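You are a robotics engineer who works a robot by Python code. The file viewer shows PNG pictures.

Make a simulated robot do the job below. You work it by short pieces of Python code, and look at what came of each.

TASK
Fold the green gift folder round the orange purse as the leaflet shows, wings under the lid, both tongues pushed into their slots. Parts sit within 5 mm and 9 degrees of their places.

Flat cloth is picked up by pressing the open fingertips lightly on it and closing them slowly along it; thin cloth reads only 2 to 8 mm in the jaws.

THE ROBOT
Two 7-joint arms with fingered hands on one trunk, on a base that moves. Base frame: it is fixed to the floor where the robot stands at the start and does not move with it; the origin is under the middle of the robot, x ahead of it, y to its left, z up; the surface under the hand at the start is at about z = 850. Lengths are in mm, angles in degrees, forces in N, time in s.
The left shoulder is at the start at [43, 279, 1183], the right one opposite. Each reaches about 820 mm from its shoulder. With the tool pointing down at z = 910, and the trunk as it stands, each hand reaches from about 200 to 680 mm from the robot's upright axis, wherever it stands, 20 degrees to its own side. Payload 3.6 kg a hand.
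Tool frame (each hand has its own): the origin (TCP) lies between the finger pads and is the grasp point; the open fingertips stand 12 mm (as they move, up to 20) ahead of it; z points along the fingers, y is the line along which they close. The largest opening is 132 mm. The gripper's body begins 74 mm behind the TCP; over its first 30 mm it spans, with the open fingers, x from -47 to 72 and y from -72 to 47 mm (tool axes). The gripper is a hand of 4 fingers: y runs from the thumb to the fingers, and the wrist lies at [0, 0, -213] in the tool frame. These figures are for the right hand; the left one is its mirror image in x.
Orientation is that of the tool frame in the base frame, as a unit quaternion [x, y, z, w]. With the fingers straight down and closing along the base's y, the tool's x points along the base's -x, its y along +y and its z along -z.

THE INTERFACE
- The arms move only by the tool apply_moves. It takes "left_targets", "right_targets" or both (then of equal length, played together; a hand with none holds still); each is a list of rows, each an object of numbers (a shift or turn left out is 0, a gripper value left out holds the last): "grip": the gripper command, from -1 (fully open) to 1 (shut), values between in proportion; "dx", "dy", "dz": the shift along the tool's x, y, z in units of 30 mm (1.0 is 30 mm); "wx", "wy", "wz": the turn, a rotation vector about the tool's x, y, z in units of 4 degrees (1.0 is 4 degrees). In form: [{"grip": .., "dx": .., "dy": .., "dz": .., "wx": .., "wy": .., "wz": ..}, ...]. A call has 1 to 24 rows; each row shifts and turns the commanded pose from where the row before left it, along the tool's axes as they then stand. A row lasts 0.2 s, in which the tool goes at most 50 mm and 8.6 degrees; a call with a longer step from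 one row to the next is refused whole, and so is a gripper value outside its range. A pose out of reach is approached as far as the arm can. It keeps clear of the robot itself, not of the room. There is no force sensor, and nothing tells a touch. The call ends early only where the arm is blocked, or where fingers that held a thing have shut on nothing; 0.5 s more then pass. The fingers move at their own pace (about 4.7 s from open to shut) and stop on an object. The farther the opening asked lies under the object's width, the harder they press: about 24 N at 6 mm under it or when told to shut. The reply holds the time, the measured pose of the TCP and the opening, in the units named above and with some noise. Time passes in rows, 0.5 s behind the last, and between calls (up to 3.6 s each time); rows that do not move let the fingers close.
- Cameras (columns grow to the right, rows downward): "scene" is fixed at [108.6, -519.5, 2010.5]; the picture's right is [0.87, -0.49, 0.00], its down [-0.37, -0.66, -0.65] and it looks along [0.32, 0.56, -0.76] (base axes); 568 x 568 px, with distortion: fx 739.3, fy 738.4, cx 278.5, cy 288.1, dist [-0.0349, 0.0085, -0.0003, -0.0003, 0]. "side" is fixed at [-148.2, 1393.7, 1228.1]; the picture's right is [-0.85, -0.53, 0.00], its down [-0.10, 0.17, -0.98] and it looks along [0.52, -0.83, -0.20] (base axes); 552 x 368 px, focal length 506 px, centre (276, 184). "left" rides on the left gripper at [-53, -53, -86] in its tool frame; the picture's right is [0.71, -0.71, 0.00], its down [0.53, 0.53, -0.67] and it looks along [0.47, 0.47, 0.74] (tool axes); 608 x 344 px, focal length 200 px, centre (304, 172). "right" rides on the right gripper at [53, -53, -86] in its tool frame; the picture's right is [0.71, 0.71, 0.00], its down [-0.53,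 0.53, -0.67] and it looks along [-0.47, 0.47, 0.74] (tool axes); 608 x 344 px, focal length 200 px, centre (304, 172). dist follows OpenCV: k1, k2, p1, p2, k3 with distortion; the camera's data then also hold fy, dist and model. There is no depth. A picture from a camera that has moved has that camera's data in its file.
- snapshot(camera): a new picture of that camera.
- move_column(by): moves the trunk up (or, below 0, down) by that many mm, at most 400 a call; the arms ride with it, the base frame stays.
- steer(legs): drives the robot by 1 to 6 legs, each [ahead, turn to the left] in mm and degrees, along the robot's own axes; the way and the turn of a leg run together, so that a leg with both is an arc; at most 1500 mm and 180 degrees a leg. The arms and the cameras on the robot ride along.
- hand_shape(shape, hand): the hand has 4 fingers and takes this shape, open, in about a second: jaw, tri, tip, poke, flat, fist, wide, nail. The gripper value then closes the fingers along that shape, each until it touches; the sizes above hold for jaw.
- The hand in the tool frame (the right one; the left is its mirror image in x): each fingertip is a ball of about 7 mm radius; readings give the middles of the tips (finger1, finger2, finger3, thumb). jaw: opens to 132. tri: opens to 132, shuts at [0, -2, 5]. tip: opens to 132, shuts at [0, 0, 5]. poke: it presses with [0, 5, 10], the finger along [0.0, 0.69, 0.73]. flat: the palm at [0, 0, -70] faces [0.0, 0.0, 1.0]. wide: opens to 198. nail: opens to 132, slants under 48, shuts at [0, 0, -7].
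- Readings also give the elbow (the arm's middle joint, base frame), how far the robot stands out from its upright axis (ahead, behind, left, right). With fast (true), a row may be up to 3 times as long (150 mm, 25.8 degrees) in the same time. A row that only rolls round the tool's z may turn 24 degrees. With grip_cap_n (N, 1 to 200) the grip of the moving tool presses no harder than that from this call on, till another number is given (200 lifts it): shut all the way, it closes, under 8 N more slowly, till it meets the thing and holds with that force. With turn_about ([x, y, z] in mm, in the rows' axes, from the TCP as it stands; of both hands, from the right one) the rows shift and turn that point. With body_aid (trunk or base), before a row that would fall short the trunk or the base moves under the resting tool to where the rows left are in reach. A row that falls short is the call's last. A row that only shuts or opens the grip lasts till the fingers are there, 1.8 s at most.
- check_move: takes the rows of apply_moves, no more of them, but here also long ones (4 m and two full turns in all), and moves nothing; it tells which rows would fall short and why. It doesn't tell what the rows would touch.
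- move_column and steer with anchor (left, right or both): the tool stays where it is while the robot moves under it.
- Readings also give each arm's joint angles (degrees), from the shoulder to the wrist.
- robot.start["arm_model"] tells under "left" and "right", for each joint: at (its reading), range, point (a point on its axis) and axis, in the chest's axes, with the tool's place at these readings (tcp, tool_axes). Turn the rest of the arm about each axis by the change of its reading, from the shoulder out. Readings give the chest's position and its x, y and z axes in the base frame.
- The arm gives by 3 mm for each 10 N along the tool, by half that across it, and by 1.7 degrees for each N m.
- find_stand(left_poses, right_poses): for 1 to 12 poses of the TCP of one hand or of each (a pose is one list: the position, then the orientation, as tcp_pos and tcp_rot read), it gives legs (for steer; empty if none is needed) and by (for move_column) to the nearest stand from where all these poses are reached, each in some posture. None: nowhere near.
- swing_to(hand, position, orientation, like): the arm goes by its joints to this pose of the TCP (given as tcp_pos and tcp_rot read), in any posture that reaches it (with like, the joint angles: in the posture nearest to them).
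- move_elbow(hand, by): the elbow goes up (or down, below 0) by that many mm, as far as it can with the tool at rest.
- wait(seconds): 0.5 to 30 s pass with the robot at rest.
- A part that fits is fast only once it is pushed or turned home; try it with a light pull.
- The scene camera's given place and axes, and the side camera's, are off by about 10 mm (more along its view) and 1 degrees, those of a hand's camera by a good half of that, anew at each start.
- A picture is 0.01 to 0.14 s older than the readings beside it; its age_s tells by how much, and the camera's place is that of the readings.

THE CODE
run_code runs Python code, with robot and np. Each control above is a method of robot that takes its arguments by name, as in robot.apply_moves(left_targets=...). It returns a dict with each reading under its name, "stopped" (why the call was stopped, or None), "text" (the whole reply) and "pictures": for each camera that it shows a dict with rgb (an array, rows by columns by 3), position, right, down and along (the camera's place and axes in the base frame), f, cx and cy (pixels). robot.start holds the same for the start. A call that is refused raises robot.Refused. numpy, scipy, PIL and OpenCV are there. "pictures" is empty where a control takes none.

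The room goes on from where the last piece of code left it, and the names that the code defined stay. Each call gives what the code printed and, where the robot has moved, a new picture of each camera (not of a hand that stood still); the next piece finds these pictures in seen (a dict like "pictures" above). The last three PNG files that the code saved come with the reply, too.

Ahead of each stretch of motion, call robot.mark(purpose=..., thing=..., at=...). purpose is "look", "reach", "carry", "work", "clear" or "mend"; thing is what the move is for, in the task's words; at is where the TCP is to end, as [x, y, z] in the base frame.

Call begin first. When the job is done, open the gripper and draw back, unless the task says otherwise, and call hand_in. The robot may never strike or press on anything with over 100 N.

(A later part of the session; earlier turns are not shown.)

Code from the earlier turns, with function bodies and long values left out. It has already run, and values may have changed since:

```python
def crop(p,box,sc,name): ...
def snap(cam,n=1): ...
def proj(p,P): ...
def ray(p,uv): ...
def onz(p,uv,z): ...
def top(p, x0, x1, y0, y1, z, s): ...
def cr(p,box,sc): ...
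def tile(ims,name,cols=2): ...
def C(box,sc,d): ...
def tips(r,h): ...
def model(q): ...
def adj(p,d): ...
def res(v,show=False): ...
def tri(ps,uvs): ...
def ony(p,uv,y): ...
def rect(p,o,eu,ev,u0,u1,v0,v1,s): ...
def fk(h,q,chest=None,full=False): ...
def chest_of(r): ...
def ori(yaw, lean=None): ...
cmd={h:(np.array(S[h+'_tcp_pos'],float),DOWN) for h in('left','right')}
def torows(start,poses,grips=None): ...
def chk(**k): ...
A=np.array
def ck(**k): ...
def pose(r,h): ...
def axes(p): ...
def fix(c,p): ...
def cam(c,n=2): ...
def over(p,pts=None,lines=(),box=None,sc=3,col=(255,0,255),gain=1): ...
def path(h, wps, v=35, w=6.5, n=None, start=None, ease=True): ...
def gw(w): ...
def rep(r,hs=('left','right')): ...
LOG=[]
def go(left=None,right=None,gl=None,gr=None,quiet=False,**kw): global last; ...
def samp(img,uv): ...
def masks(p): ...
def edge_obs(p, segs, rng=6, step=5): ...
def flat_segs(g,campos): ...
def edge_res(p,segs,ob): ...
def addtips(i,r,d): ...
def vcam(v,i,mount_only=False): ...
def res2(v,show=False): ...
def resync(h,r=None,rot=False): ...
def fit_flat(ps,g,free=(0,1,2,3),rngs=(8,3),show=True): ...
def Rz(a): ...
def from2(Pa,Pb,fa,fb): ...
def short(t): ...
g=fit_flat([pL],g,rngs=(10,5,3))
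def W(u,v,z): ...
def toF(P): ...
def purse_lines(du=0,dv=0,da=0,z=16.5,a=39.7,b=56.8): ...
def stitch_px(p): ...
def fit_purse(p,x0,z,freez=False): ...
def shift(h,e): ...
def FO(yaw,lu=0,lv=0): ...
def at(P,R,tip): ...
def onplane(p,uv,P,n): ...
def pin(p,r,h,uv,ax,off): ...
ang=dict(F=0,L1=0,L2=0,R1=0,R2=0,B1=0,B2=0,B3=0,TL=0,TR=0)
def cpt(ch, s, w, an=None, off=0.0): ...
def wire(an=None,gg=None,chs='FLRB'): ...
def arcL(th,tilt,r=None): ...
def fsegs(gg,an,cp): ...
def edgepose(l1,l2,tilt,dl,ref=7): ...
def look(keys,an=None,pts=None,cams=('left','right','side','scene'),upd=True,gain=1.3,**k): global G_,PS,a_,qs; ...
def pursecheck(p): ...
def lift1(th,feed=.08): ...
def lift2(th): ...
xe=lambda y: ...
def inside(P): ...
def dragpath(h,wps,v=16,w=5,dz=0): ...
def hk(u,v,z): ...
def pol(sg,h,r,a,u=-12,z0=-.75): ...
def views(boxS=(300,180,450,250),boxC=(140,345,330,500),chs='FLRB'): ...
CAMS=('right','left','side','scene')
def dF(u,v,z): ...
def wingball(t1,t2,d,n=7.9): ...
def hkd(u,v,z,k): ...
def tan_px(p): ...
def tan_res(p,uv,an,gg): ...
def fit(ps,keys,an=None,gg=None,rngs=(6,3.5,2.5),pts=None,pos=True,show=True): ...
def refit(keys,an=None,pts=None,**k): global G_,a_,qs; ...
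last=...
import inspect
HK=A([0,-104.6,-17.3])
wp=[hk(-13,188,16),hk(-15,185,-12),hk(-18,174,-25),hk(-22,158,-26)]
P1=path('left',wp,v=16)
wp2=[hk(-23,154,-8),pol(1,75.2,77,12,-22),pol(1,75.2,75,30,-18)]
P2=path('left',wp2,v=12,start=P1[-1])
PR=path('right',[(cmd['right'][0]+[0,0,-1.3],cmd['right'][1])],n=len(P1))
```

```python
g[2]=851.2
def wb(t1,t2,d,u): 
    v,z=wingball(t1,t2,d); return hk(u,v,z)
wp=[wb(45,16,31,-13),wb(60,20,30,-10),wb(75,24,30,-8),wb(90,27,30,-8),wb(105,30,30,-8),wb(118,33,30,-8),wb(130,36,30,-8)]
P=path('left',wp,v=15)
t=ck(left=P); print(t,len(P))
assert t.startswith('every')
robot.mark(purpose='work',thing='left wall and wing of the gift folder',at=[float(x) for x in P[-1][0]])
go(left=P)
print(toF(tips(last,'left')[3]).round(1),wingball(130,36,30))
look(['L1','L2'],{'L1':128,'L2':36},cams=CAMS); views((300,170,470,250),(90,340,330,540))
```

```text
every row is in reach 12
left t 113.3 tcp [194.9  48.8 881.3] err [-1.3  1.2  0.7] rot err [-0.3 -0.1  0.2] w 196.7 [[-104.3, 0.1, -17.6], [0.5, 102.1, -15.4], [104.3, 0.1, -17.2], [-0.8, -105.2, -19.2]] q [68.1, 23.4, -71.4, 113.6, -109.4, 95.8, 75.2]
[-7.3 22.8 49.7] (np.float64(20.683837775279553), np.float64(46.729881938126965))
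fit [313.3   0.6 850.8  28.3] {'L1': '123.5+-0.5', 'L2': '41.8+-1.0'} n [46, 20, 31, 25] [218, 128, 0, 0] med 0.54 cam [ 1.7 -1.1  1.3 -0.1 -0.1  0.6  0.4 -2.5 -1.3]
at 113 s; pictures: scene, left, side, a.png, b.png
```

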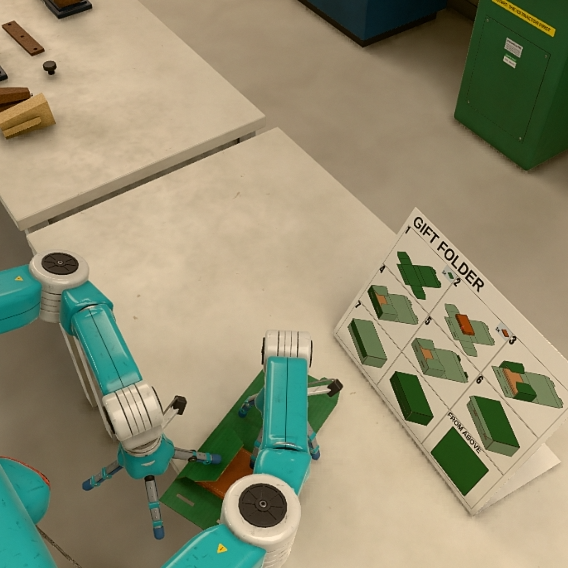

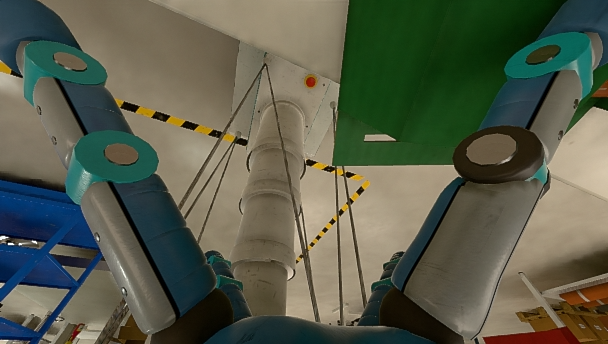

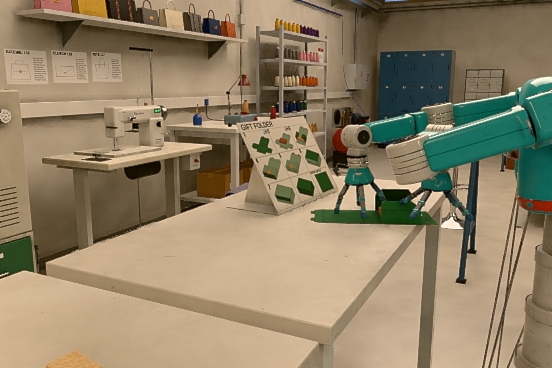

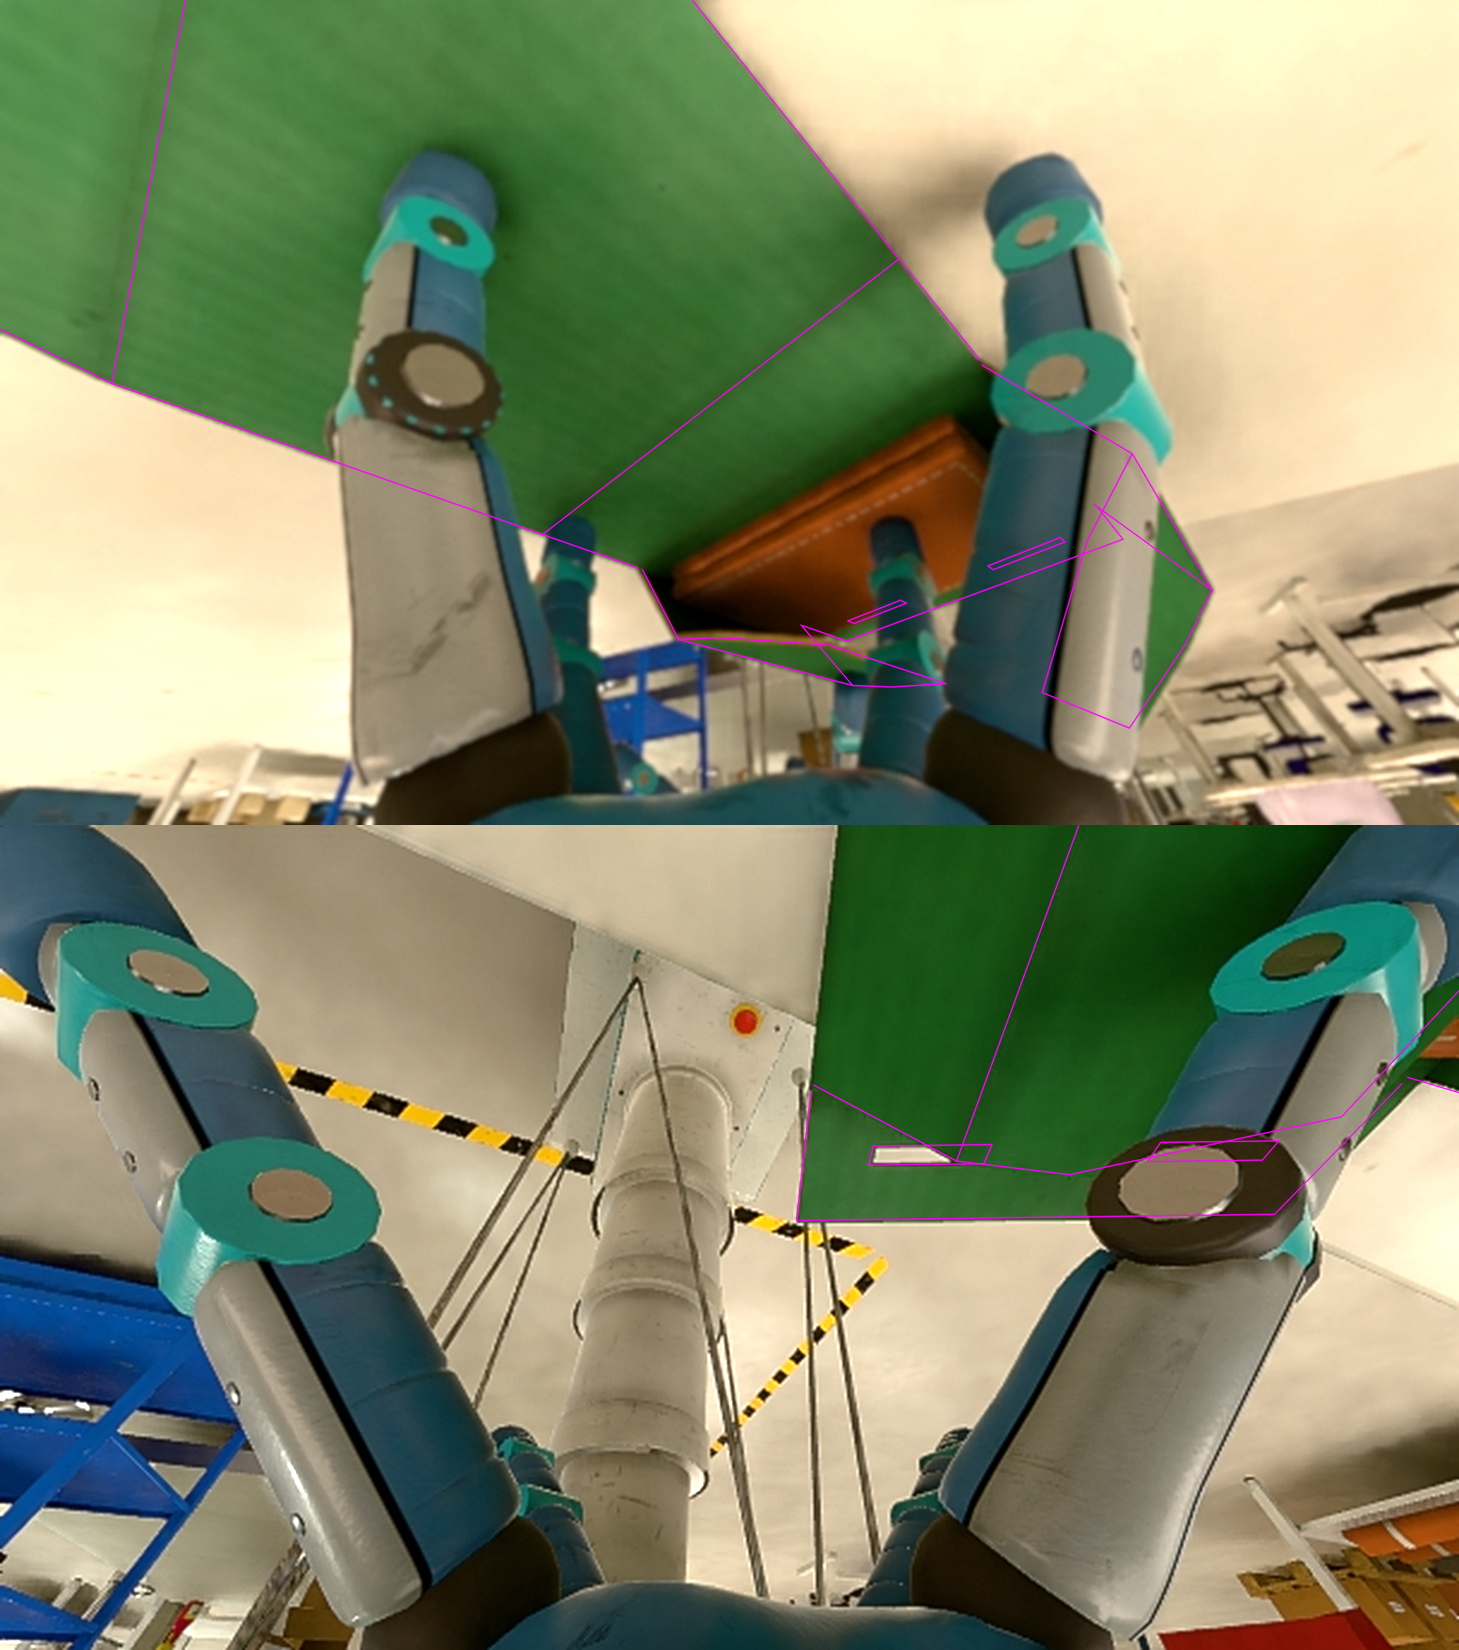

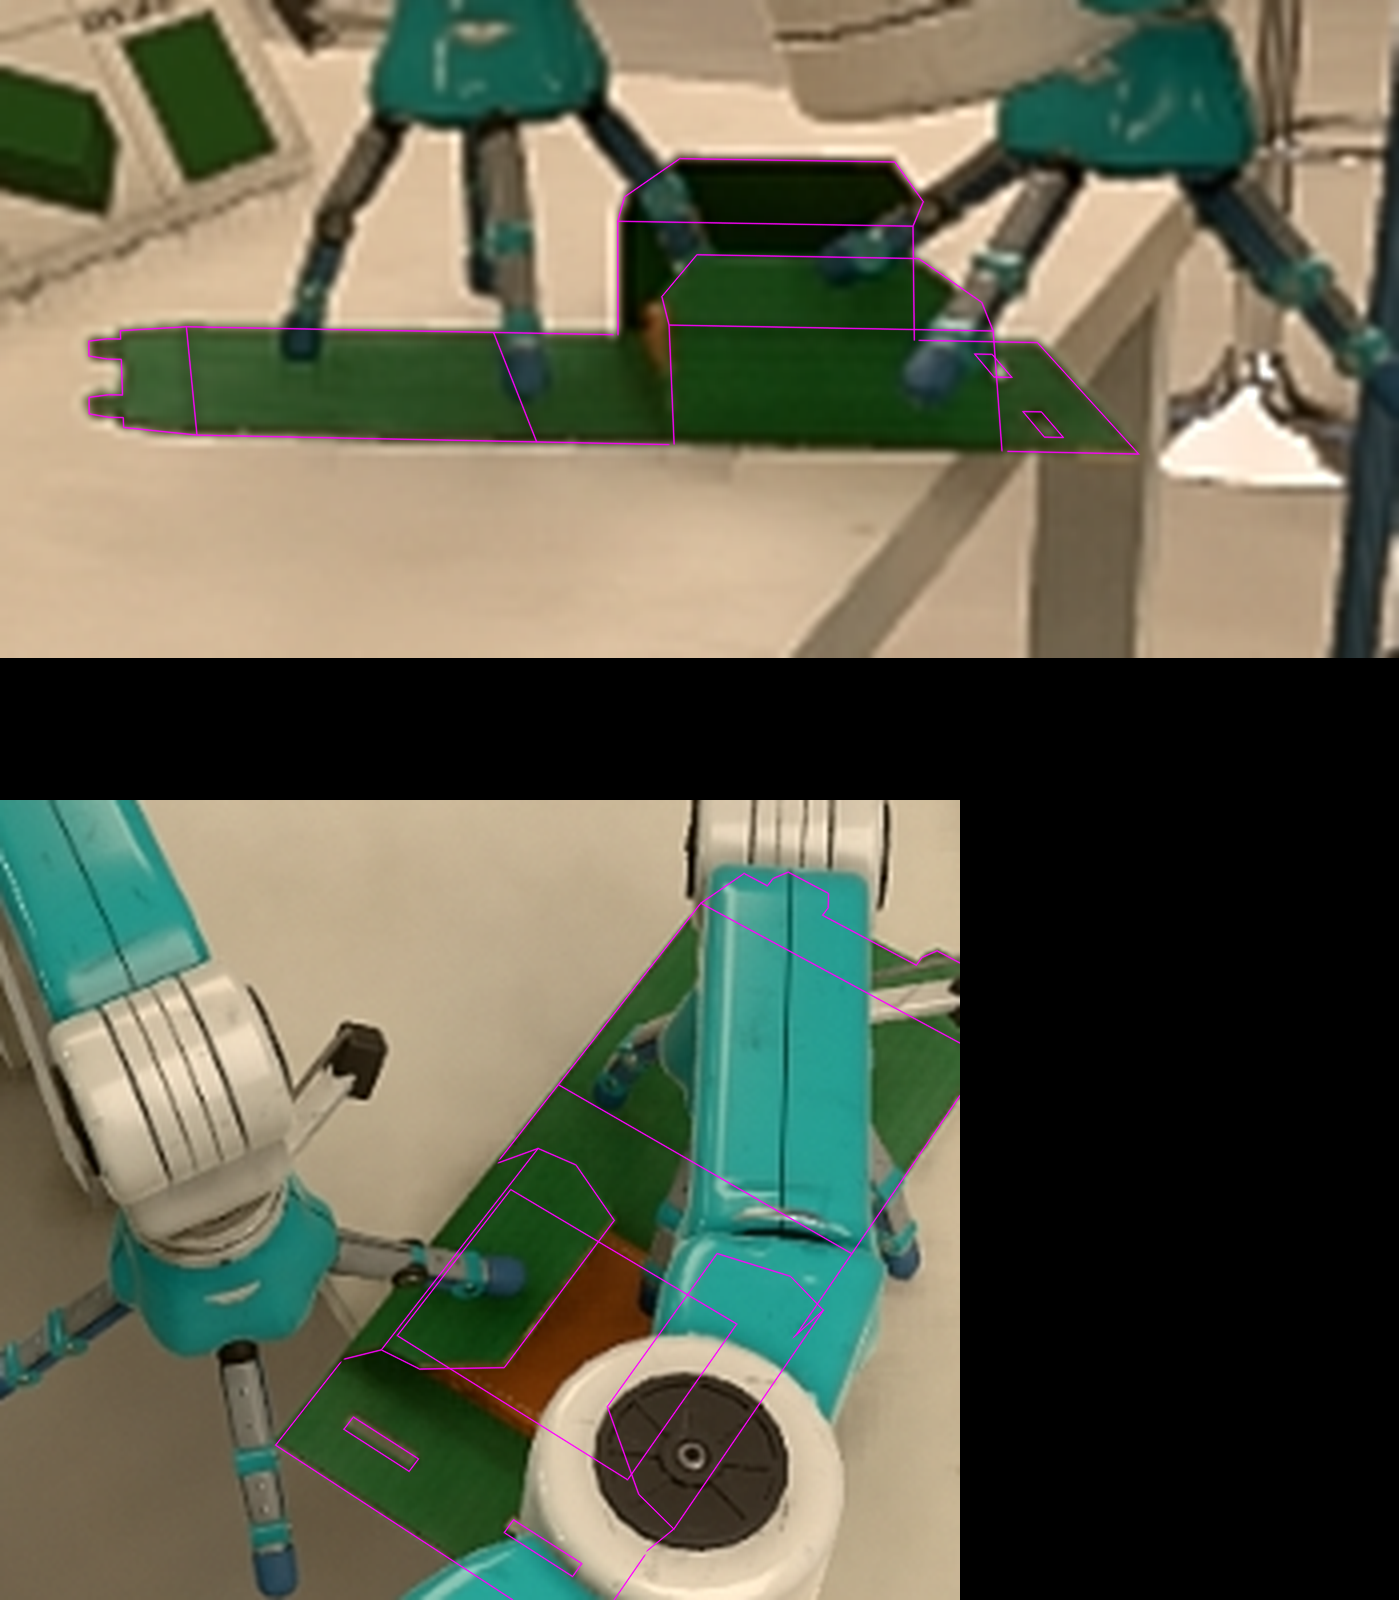

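```python
g[2]=851.2
def wb(t1,t2,d,u,c=(0,0)): 
    v,z=wingball(t1,t2,d); return hk(u,v+c[0],z+c[1])
P=path('left',[wb(133,48,31,-8,(-2.5,-3.5))],v=8)
P=P+[P[-1]]*4
robot.mark(purpose='work',thing='left wall and wing of the gift folder',at=[float(x) for x in P[-1][0]])
go(left=P)
print(toF(tips(last,'left')[3]).round(1),wingball(133,48,31))
look(['L1','L2'],{'L1':131,'L2':50},cams=CAMS); views((300,170,470,250),(90,340,330,540))
```

```text
left t 115.0 tcp [200.9  39.1 868.9] err [0.6 0.6 0.8] rot err [-0.3  0.   0.2] w 195.1 [[-104.3, 0.1, -17.6], [0.6, 102.6, -15.8], [104.3, 0.1, -17.2], [0.2, -104.0, -18.6]] q [67.8, 21.5, -72.5, 110.5, -110.8, 94.5, 74.0]
[-7.4 13.4 36.4] (np.float64(15.08191713664115), np.float64(37.690304510994444))
fit [314.6   1.8 850.7  28.1] {'L1': '127.6+-0.6', 'L2': '56.7+-1.0'} n [42, 27, 30, 25] [238, 168, 0, 0] med 0.54 cam [ 4.8 -0.5 -0.7  0.5  0.1  0.5  1.1 -2.4 -0.9]
at 115 s; pictures: scene, left, side, a.png, b.png
```

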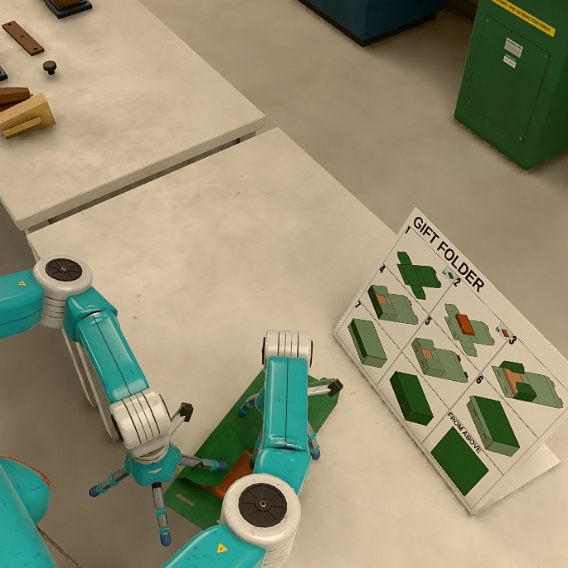

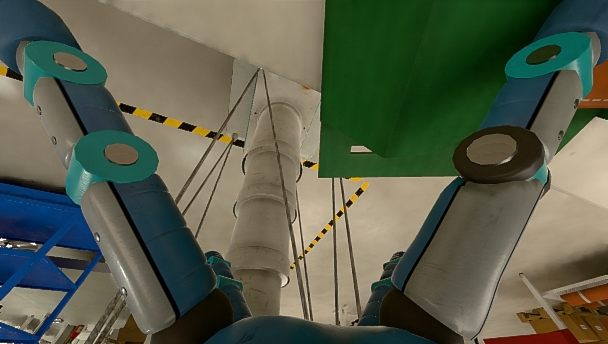

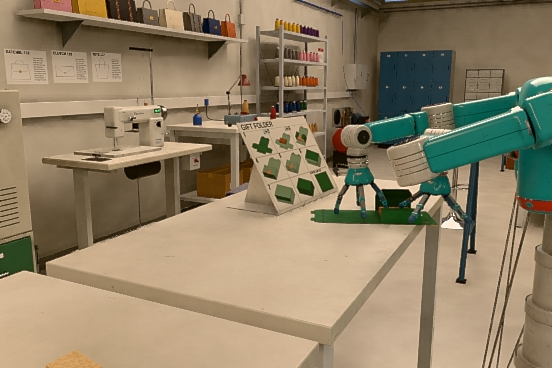

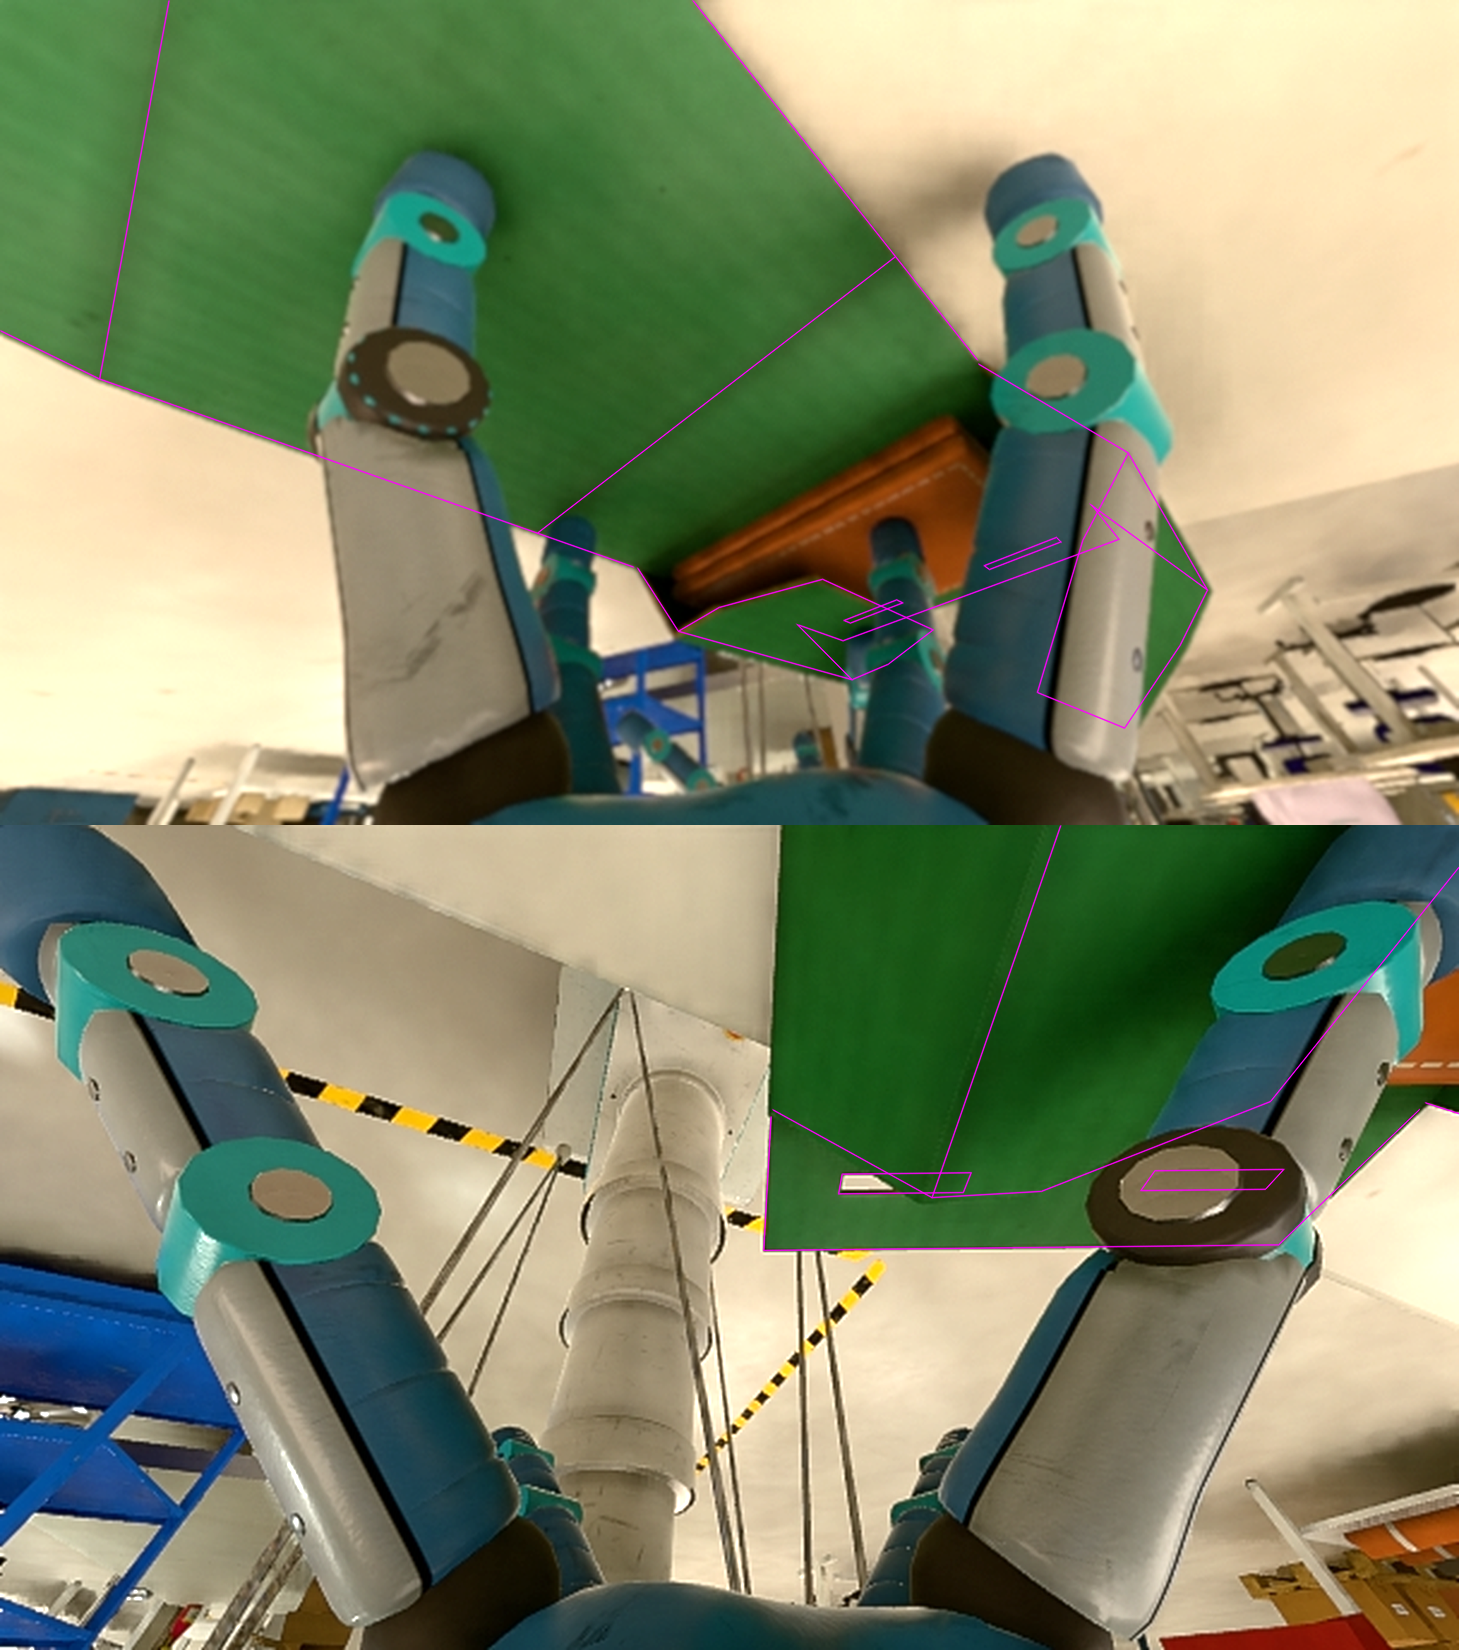

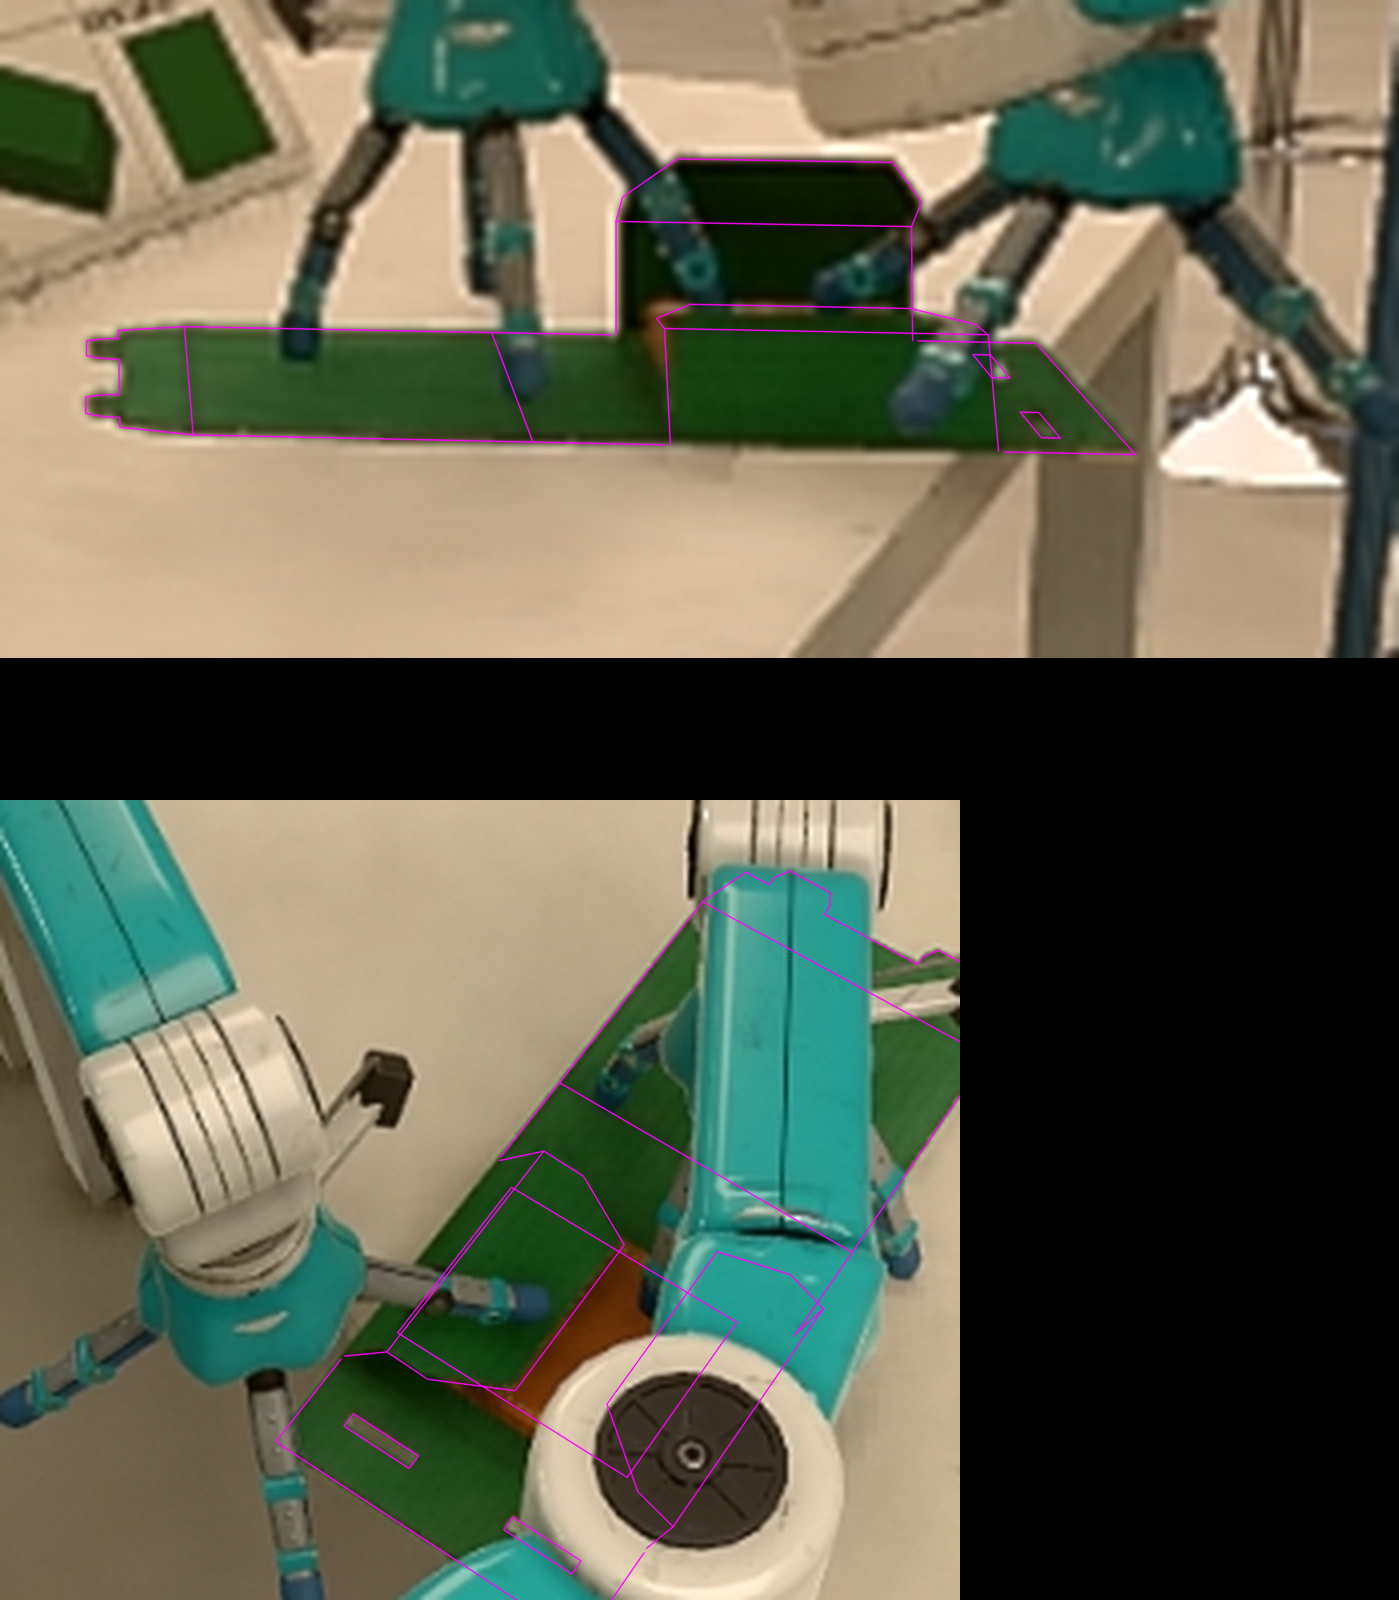

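```python
g[:3]=[313.5,1.8,851.2]
wp=[wb(126,62,29,-8,(0,-1.5)),wb(112,86,25,-7,(0,-1.5)),wb(100,101,23,-6,(1,-2)),wb(87,115,22,-5,(1,-2)),wb(76,128,21,-5,(1,-2))]
P=path('left',wp,v=9)
robot.mark(purpose='work',thing='left wing of the gift folder',at=[float(x) for x in P[-1][0]])
go(left=P)
print(toF(tips(last,'left')[3]).round(1),wingball(76,128,21))
look(['L1','L2'],{'L1':70,'L2':128},cams=CAMS); views((300,170,470,250),(90,340,330,540))
```

```text
left t 117.0 tcp [179.6  88.2 871.2] err [0.7 1.6 0.1] rot err [-0.1 -0.1 -0.1] w 196.2 [[-104.3, 0.1, -17.6], [0.6, 102.6, -15.8], [104.3, 0.1, -17.2], [0.5, -105.5, -18.8]] q [65.0, 30.2, -72.3, 120.8, -110.7, 94.9, 74.9]
[-3.4 64.1 39. ] (np.float64(63.08400647219244), np.float64(39.1631079775146))
fit [312.8   0.7 851.   28.2] {'L1': '81.2+-2.1', 'L2': '123.5+-2.1'} n [48, 16, 27, 23] [34, 158, 0, 0] med 0.45 cam [ 1.2 -2.5  1.1 -0.1 -0.2  0.8  0.5 -2.4 -1.2]
at 117 s; pictures: scene, left, side, a.png, b.png
```

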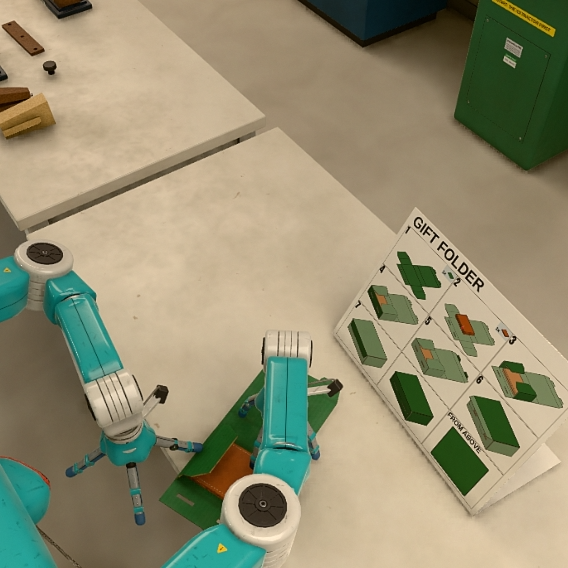

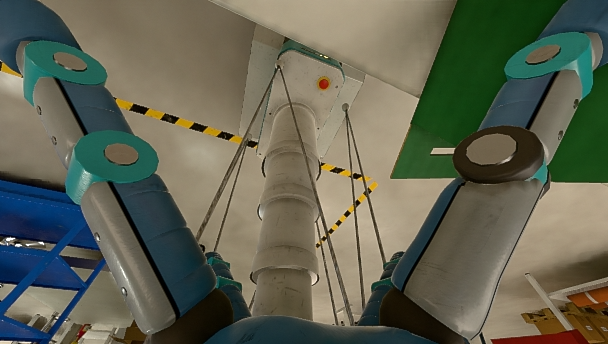

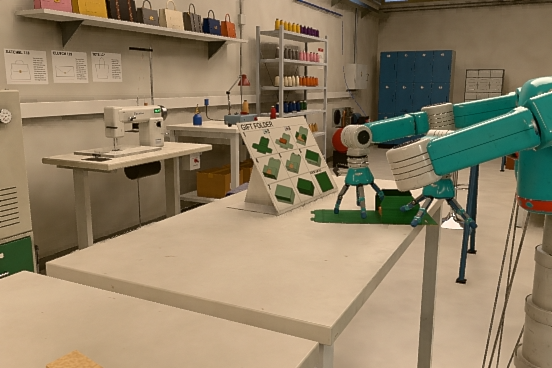

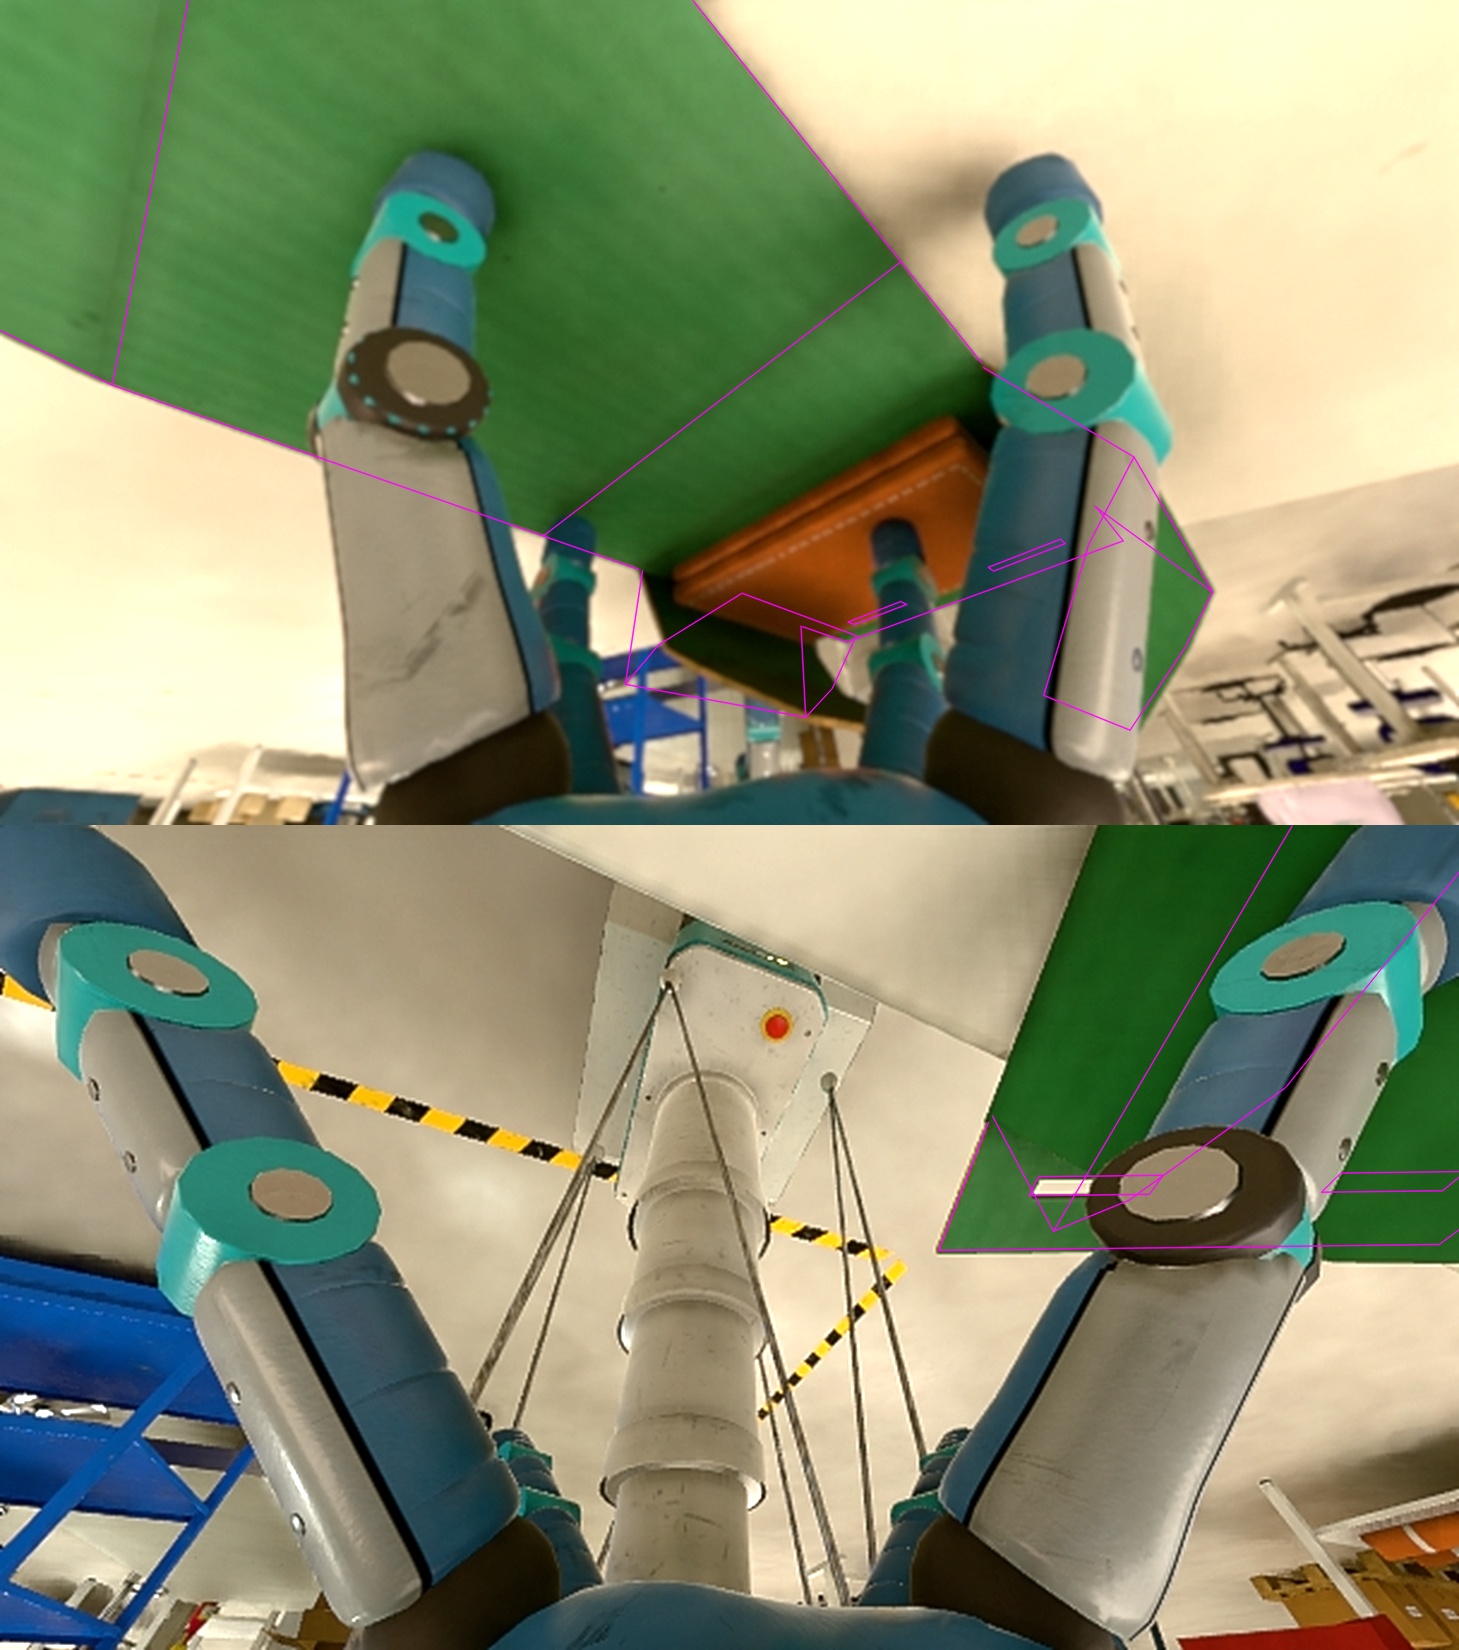

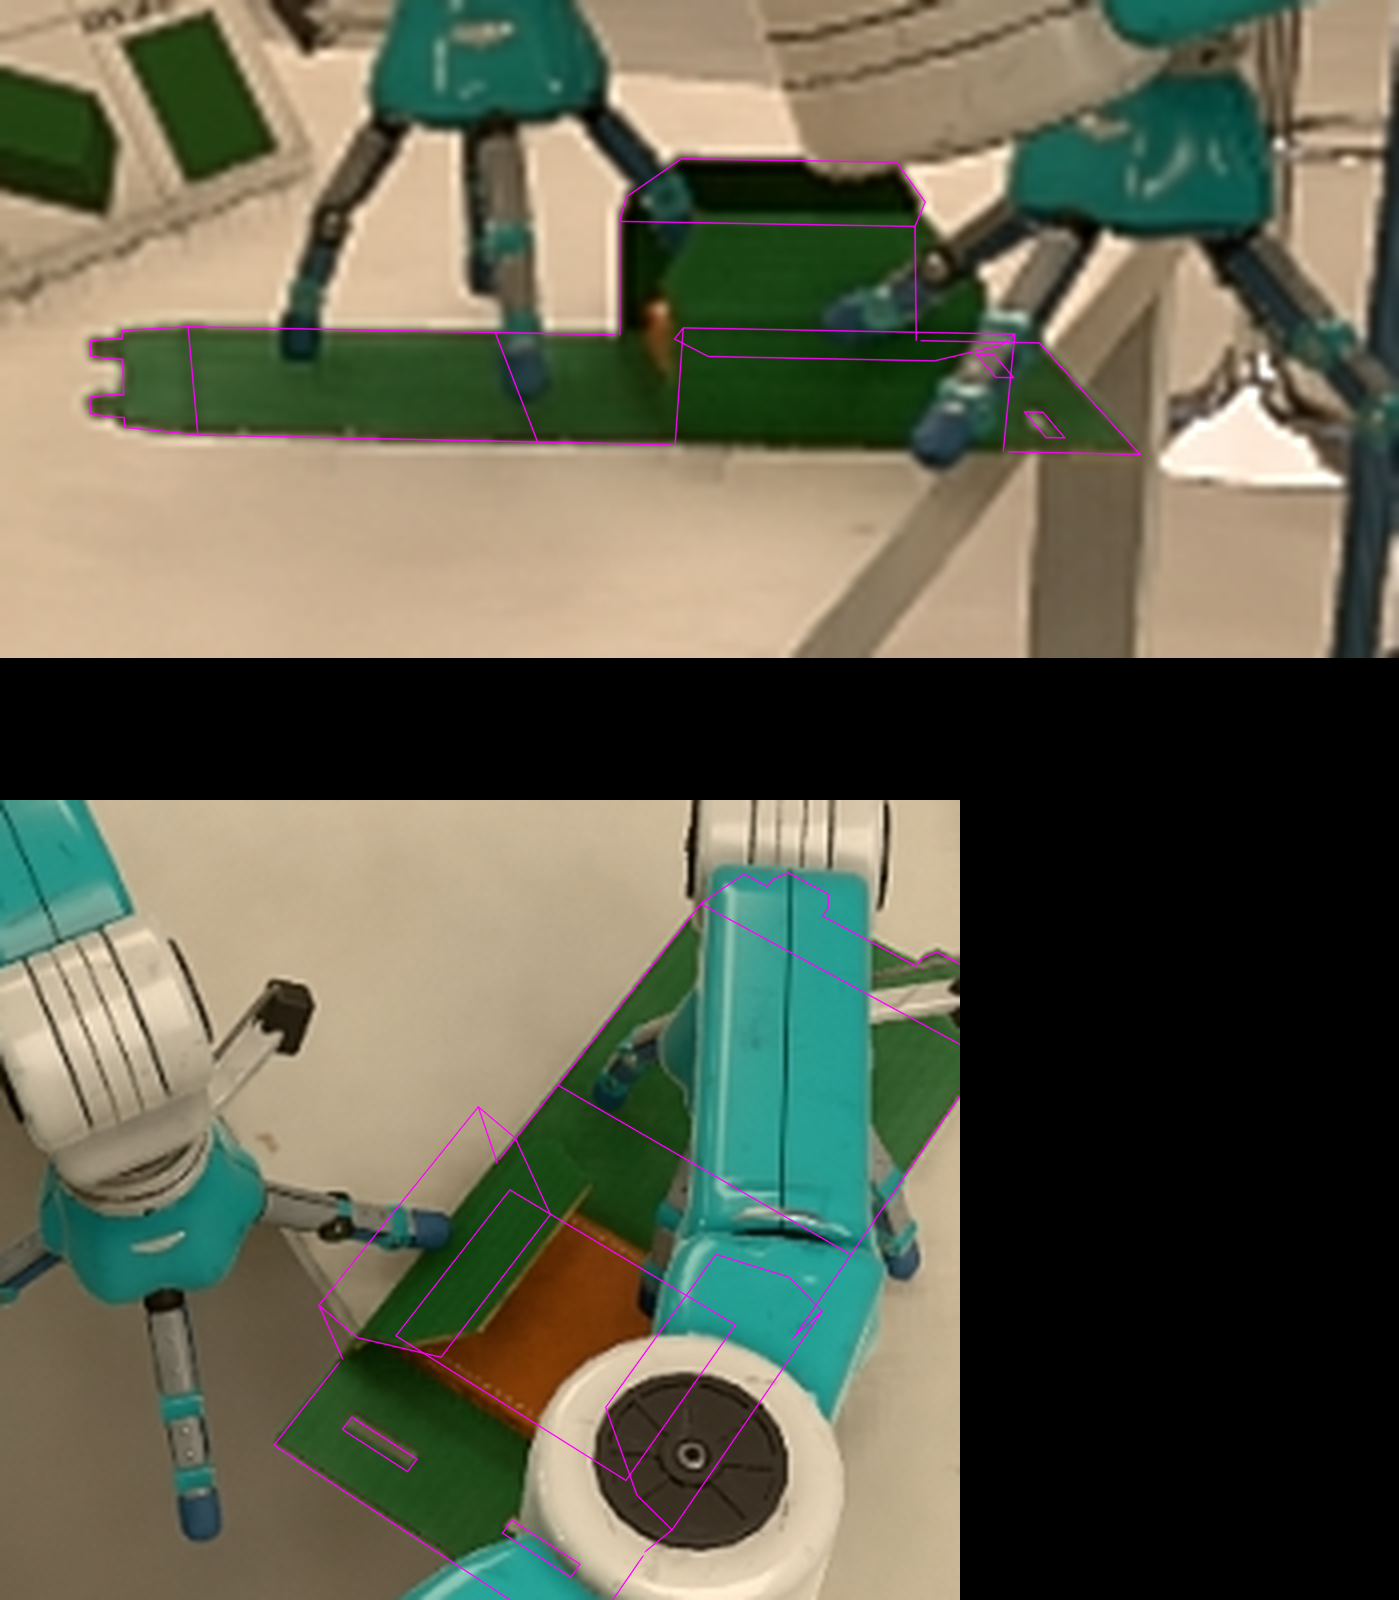

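```python
g[:3]=[313.5,1.8,851.2]
refit(['L1','L2'],{'L1':117,'L2':26})
for r,c in LOG[-22:]:
    print(r['t'],'L',np.round(r['left_tcp_pos']),r['left_gripper_width'],'R',np.round(r['right_tcp_pos']),r['right_gripper_width'],'Rz axis',c['right'][1].apply([0,0,1]).round(2),'L z',c['left'][1].apply([0,0,1]).round(2))
```

```text
fit [313.7   1.7 851.1  27.9] {'L1': '118.9+-0.6', 'L2': '26.1+-1.5'} n [48, 21, 31, 26] [90, 138, 0, 0] med 0.43 cam [ 1.4 -2.9 -1.1 -0.1 -0.2  1.   0.8 -2.6 -1. ]
64.5 L [118. 175. 865.] 49.2 R [274.  -4. 863.] 131.5 Rz axis [ 0.  0. -1.] L z [ 0.  0. -1.]
66.7 L [151. 179. 880.] 49.2 R [276.  -4. 863.] 130.9 Rz axis [ 0.  0. -1.] L z [ 0.  0. -1.]
68.2 L [122. 177. 861.] 49.2 R [276.  -4. 864.] 131.8 Rz axis [ 0.  0. -1.] L z [ 0.  0. -1.]
69.5 L [109. 176. 833.] 49.2 R [276.  -4. 863.] 131.1 Rz axis [ 0.  0. -1.] L z [ 0.  0. -1.]
72.2 L [148. 181. 821.] 49.2 R [378.  10. 872.] 131.7 Rz axis [-0.01  0.12 -0.99] L z [ 0.  0. -1.]
74.3 L [177. 186. 869.] 49.2 R [379.  10. 871.] 130.2 Rz axis [-0.01  0.12 -0.99] L z [ 0.  0. -1.]
77.8 L [212. 179. 875.] 49.2 R [380.  11. 870.] 131.6 Rz axis [-0.01  0.1  -1.  ] L z [ 0.  0. -1.]
79.2 L [218. 180. 866.] 49.2 R [380.  11. 870.] 131.5 Rz axis [-0.01  0.1  -1.  ] L z [ 0.  0. -1.]
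83.4 L [171. 188. 866.] 49.2 R [380.  11. 870.] 131.8 Rz axis [-0.01  0.1  -1.  ] L z [ 0.  0. -1.]
87.5 L [223. 185. 882.] 49.2 R [380.  11. 870.] 132.3 Rz axis [-0.01  0.1  -1.  ] L z [ 0.  0. -1.]
89.6 L [211. 184. 879.] 49.2 R [380.  11. 870.] 131.8 Rz axis [-0.01  0.1  -1.  ] L z [ 0.  0. -1.]
90.9 L [206. 184. 874.] 49.2 R [380.  11. 870.] 132.1 Rz axis [-0.01  0.1  -1.  ] L z [ 0.  0. -1.]
92.8 L [188. 180. 912.] 49.2 R [380.  11. 870.] 132.2 Rz axis [-0.01  0.1  -1.  ] L z [ 0.  0. -1.]
96.8 L [144. 223. 890.] 49.2 R [355. -22. 863.] 130.3 Rz axis [ 0.  0. -1.] L z [ 0.  0. -1.]
102.0 L [144. 223. 890.] 49.2 R [438.  70. 863.] 131.5 Rz axis [ 0.  0. -1.] L z [ 0.  0. -1.]
103.2 L [144. 223. 890.] 49.2 R [423.  71. 862.] 131.4 Rz axis [ 0.  0. -1.] L z [ 0.  0. -1.]
105.4 L [144. 223. 890.] 49.2 R [415.  28. 869.] 131.9 Rz axis [-0.09 -0.05 -0.99] L z [ 0.  0. -1.]
108.8 L [118. 163. 808.] 196.3 R [415.  28. 869.] 131.8 Rz axis [-0.09 -0.05 -0.99] L z [ 0.  0. -1.]
110.5 L [130. 147. 870.] 194.8 R [415.  28. 869.] 131.6 Rz axis [-0.09 -0.05 -0.99] L z [ 0.  0. -1.]
113.3 L [195.  49. 881.] 196.7 R [415.  28. 869.] 131.7 Rz axis [-0.09 -0.05 -0.99] L z [ 0.  0. -1.]
115.0 L [201.  39. 869.] 195.1 R [415.  28. 869.] 131.2 Rz axis [-0.09 -0.05 -0.99] L z [ 0.  0. -1.]
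117.0 L [180.  88. 871.] 196.2 R [415.  28. 869.] 131.1 Rz axis [-0.09 -0.05 -0.99] L z [ 0.  0. -1.]
at 117 s; pictures: a.png
```

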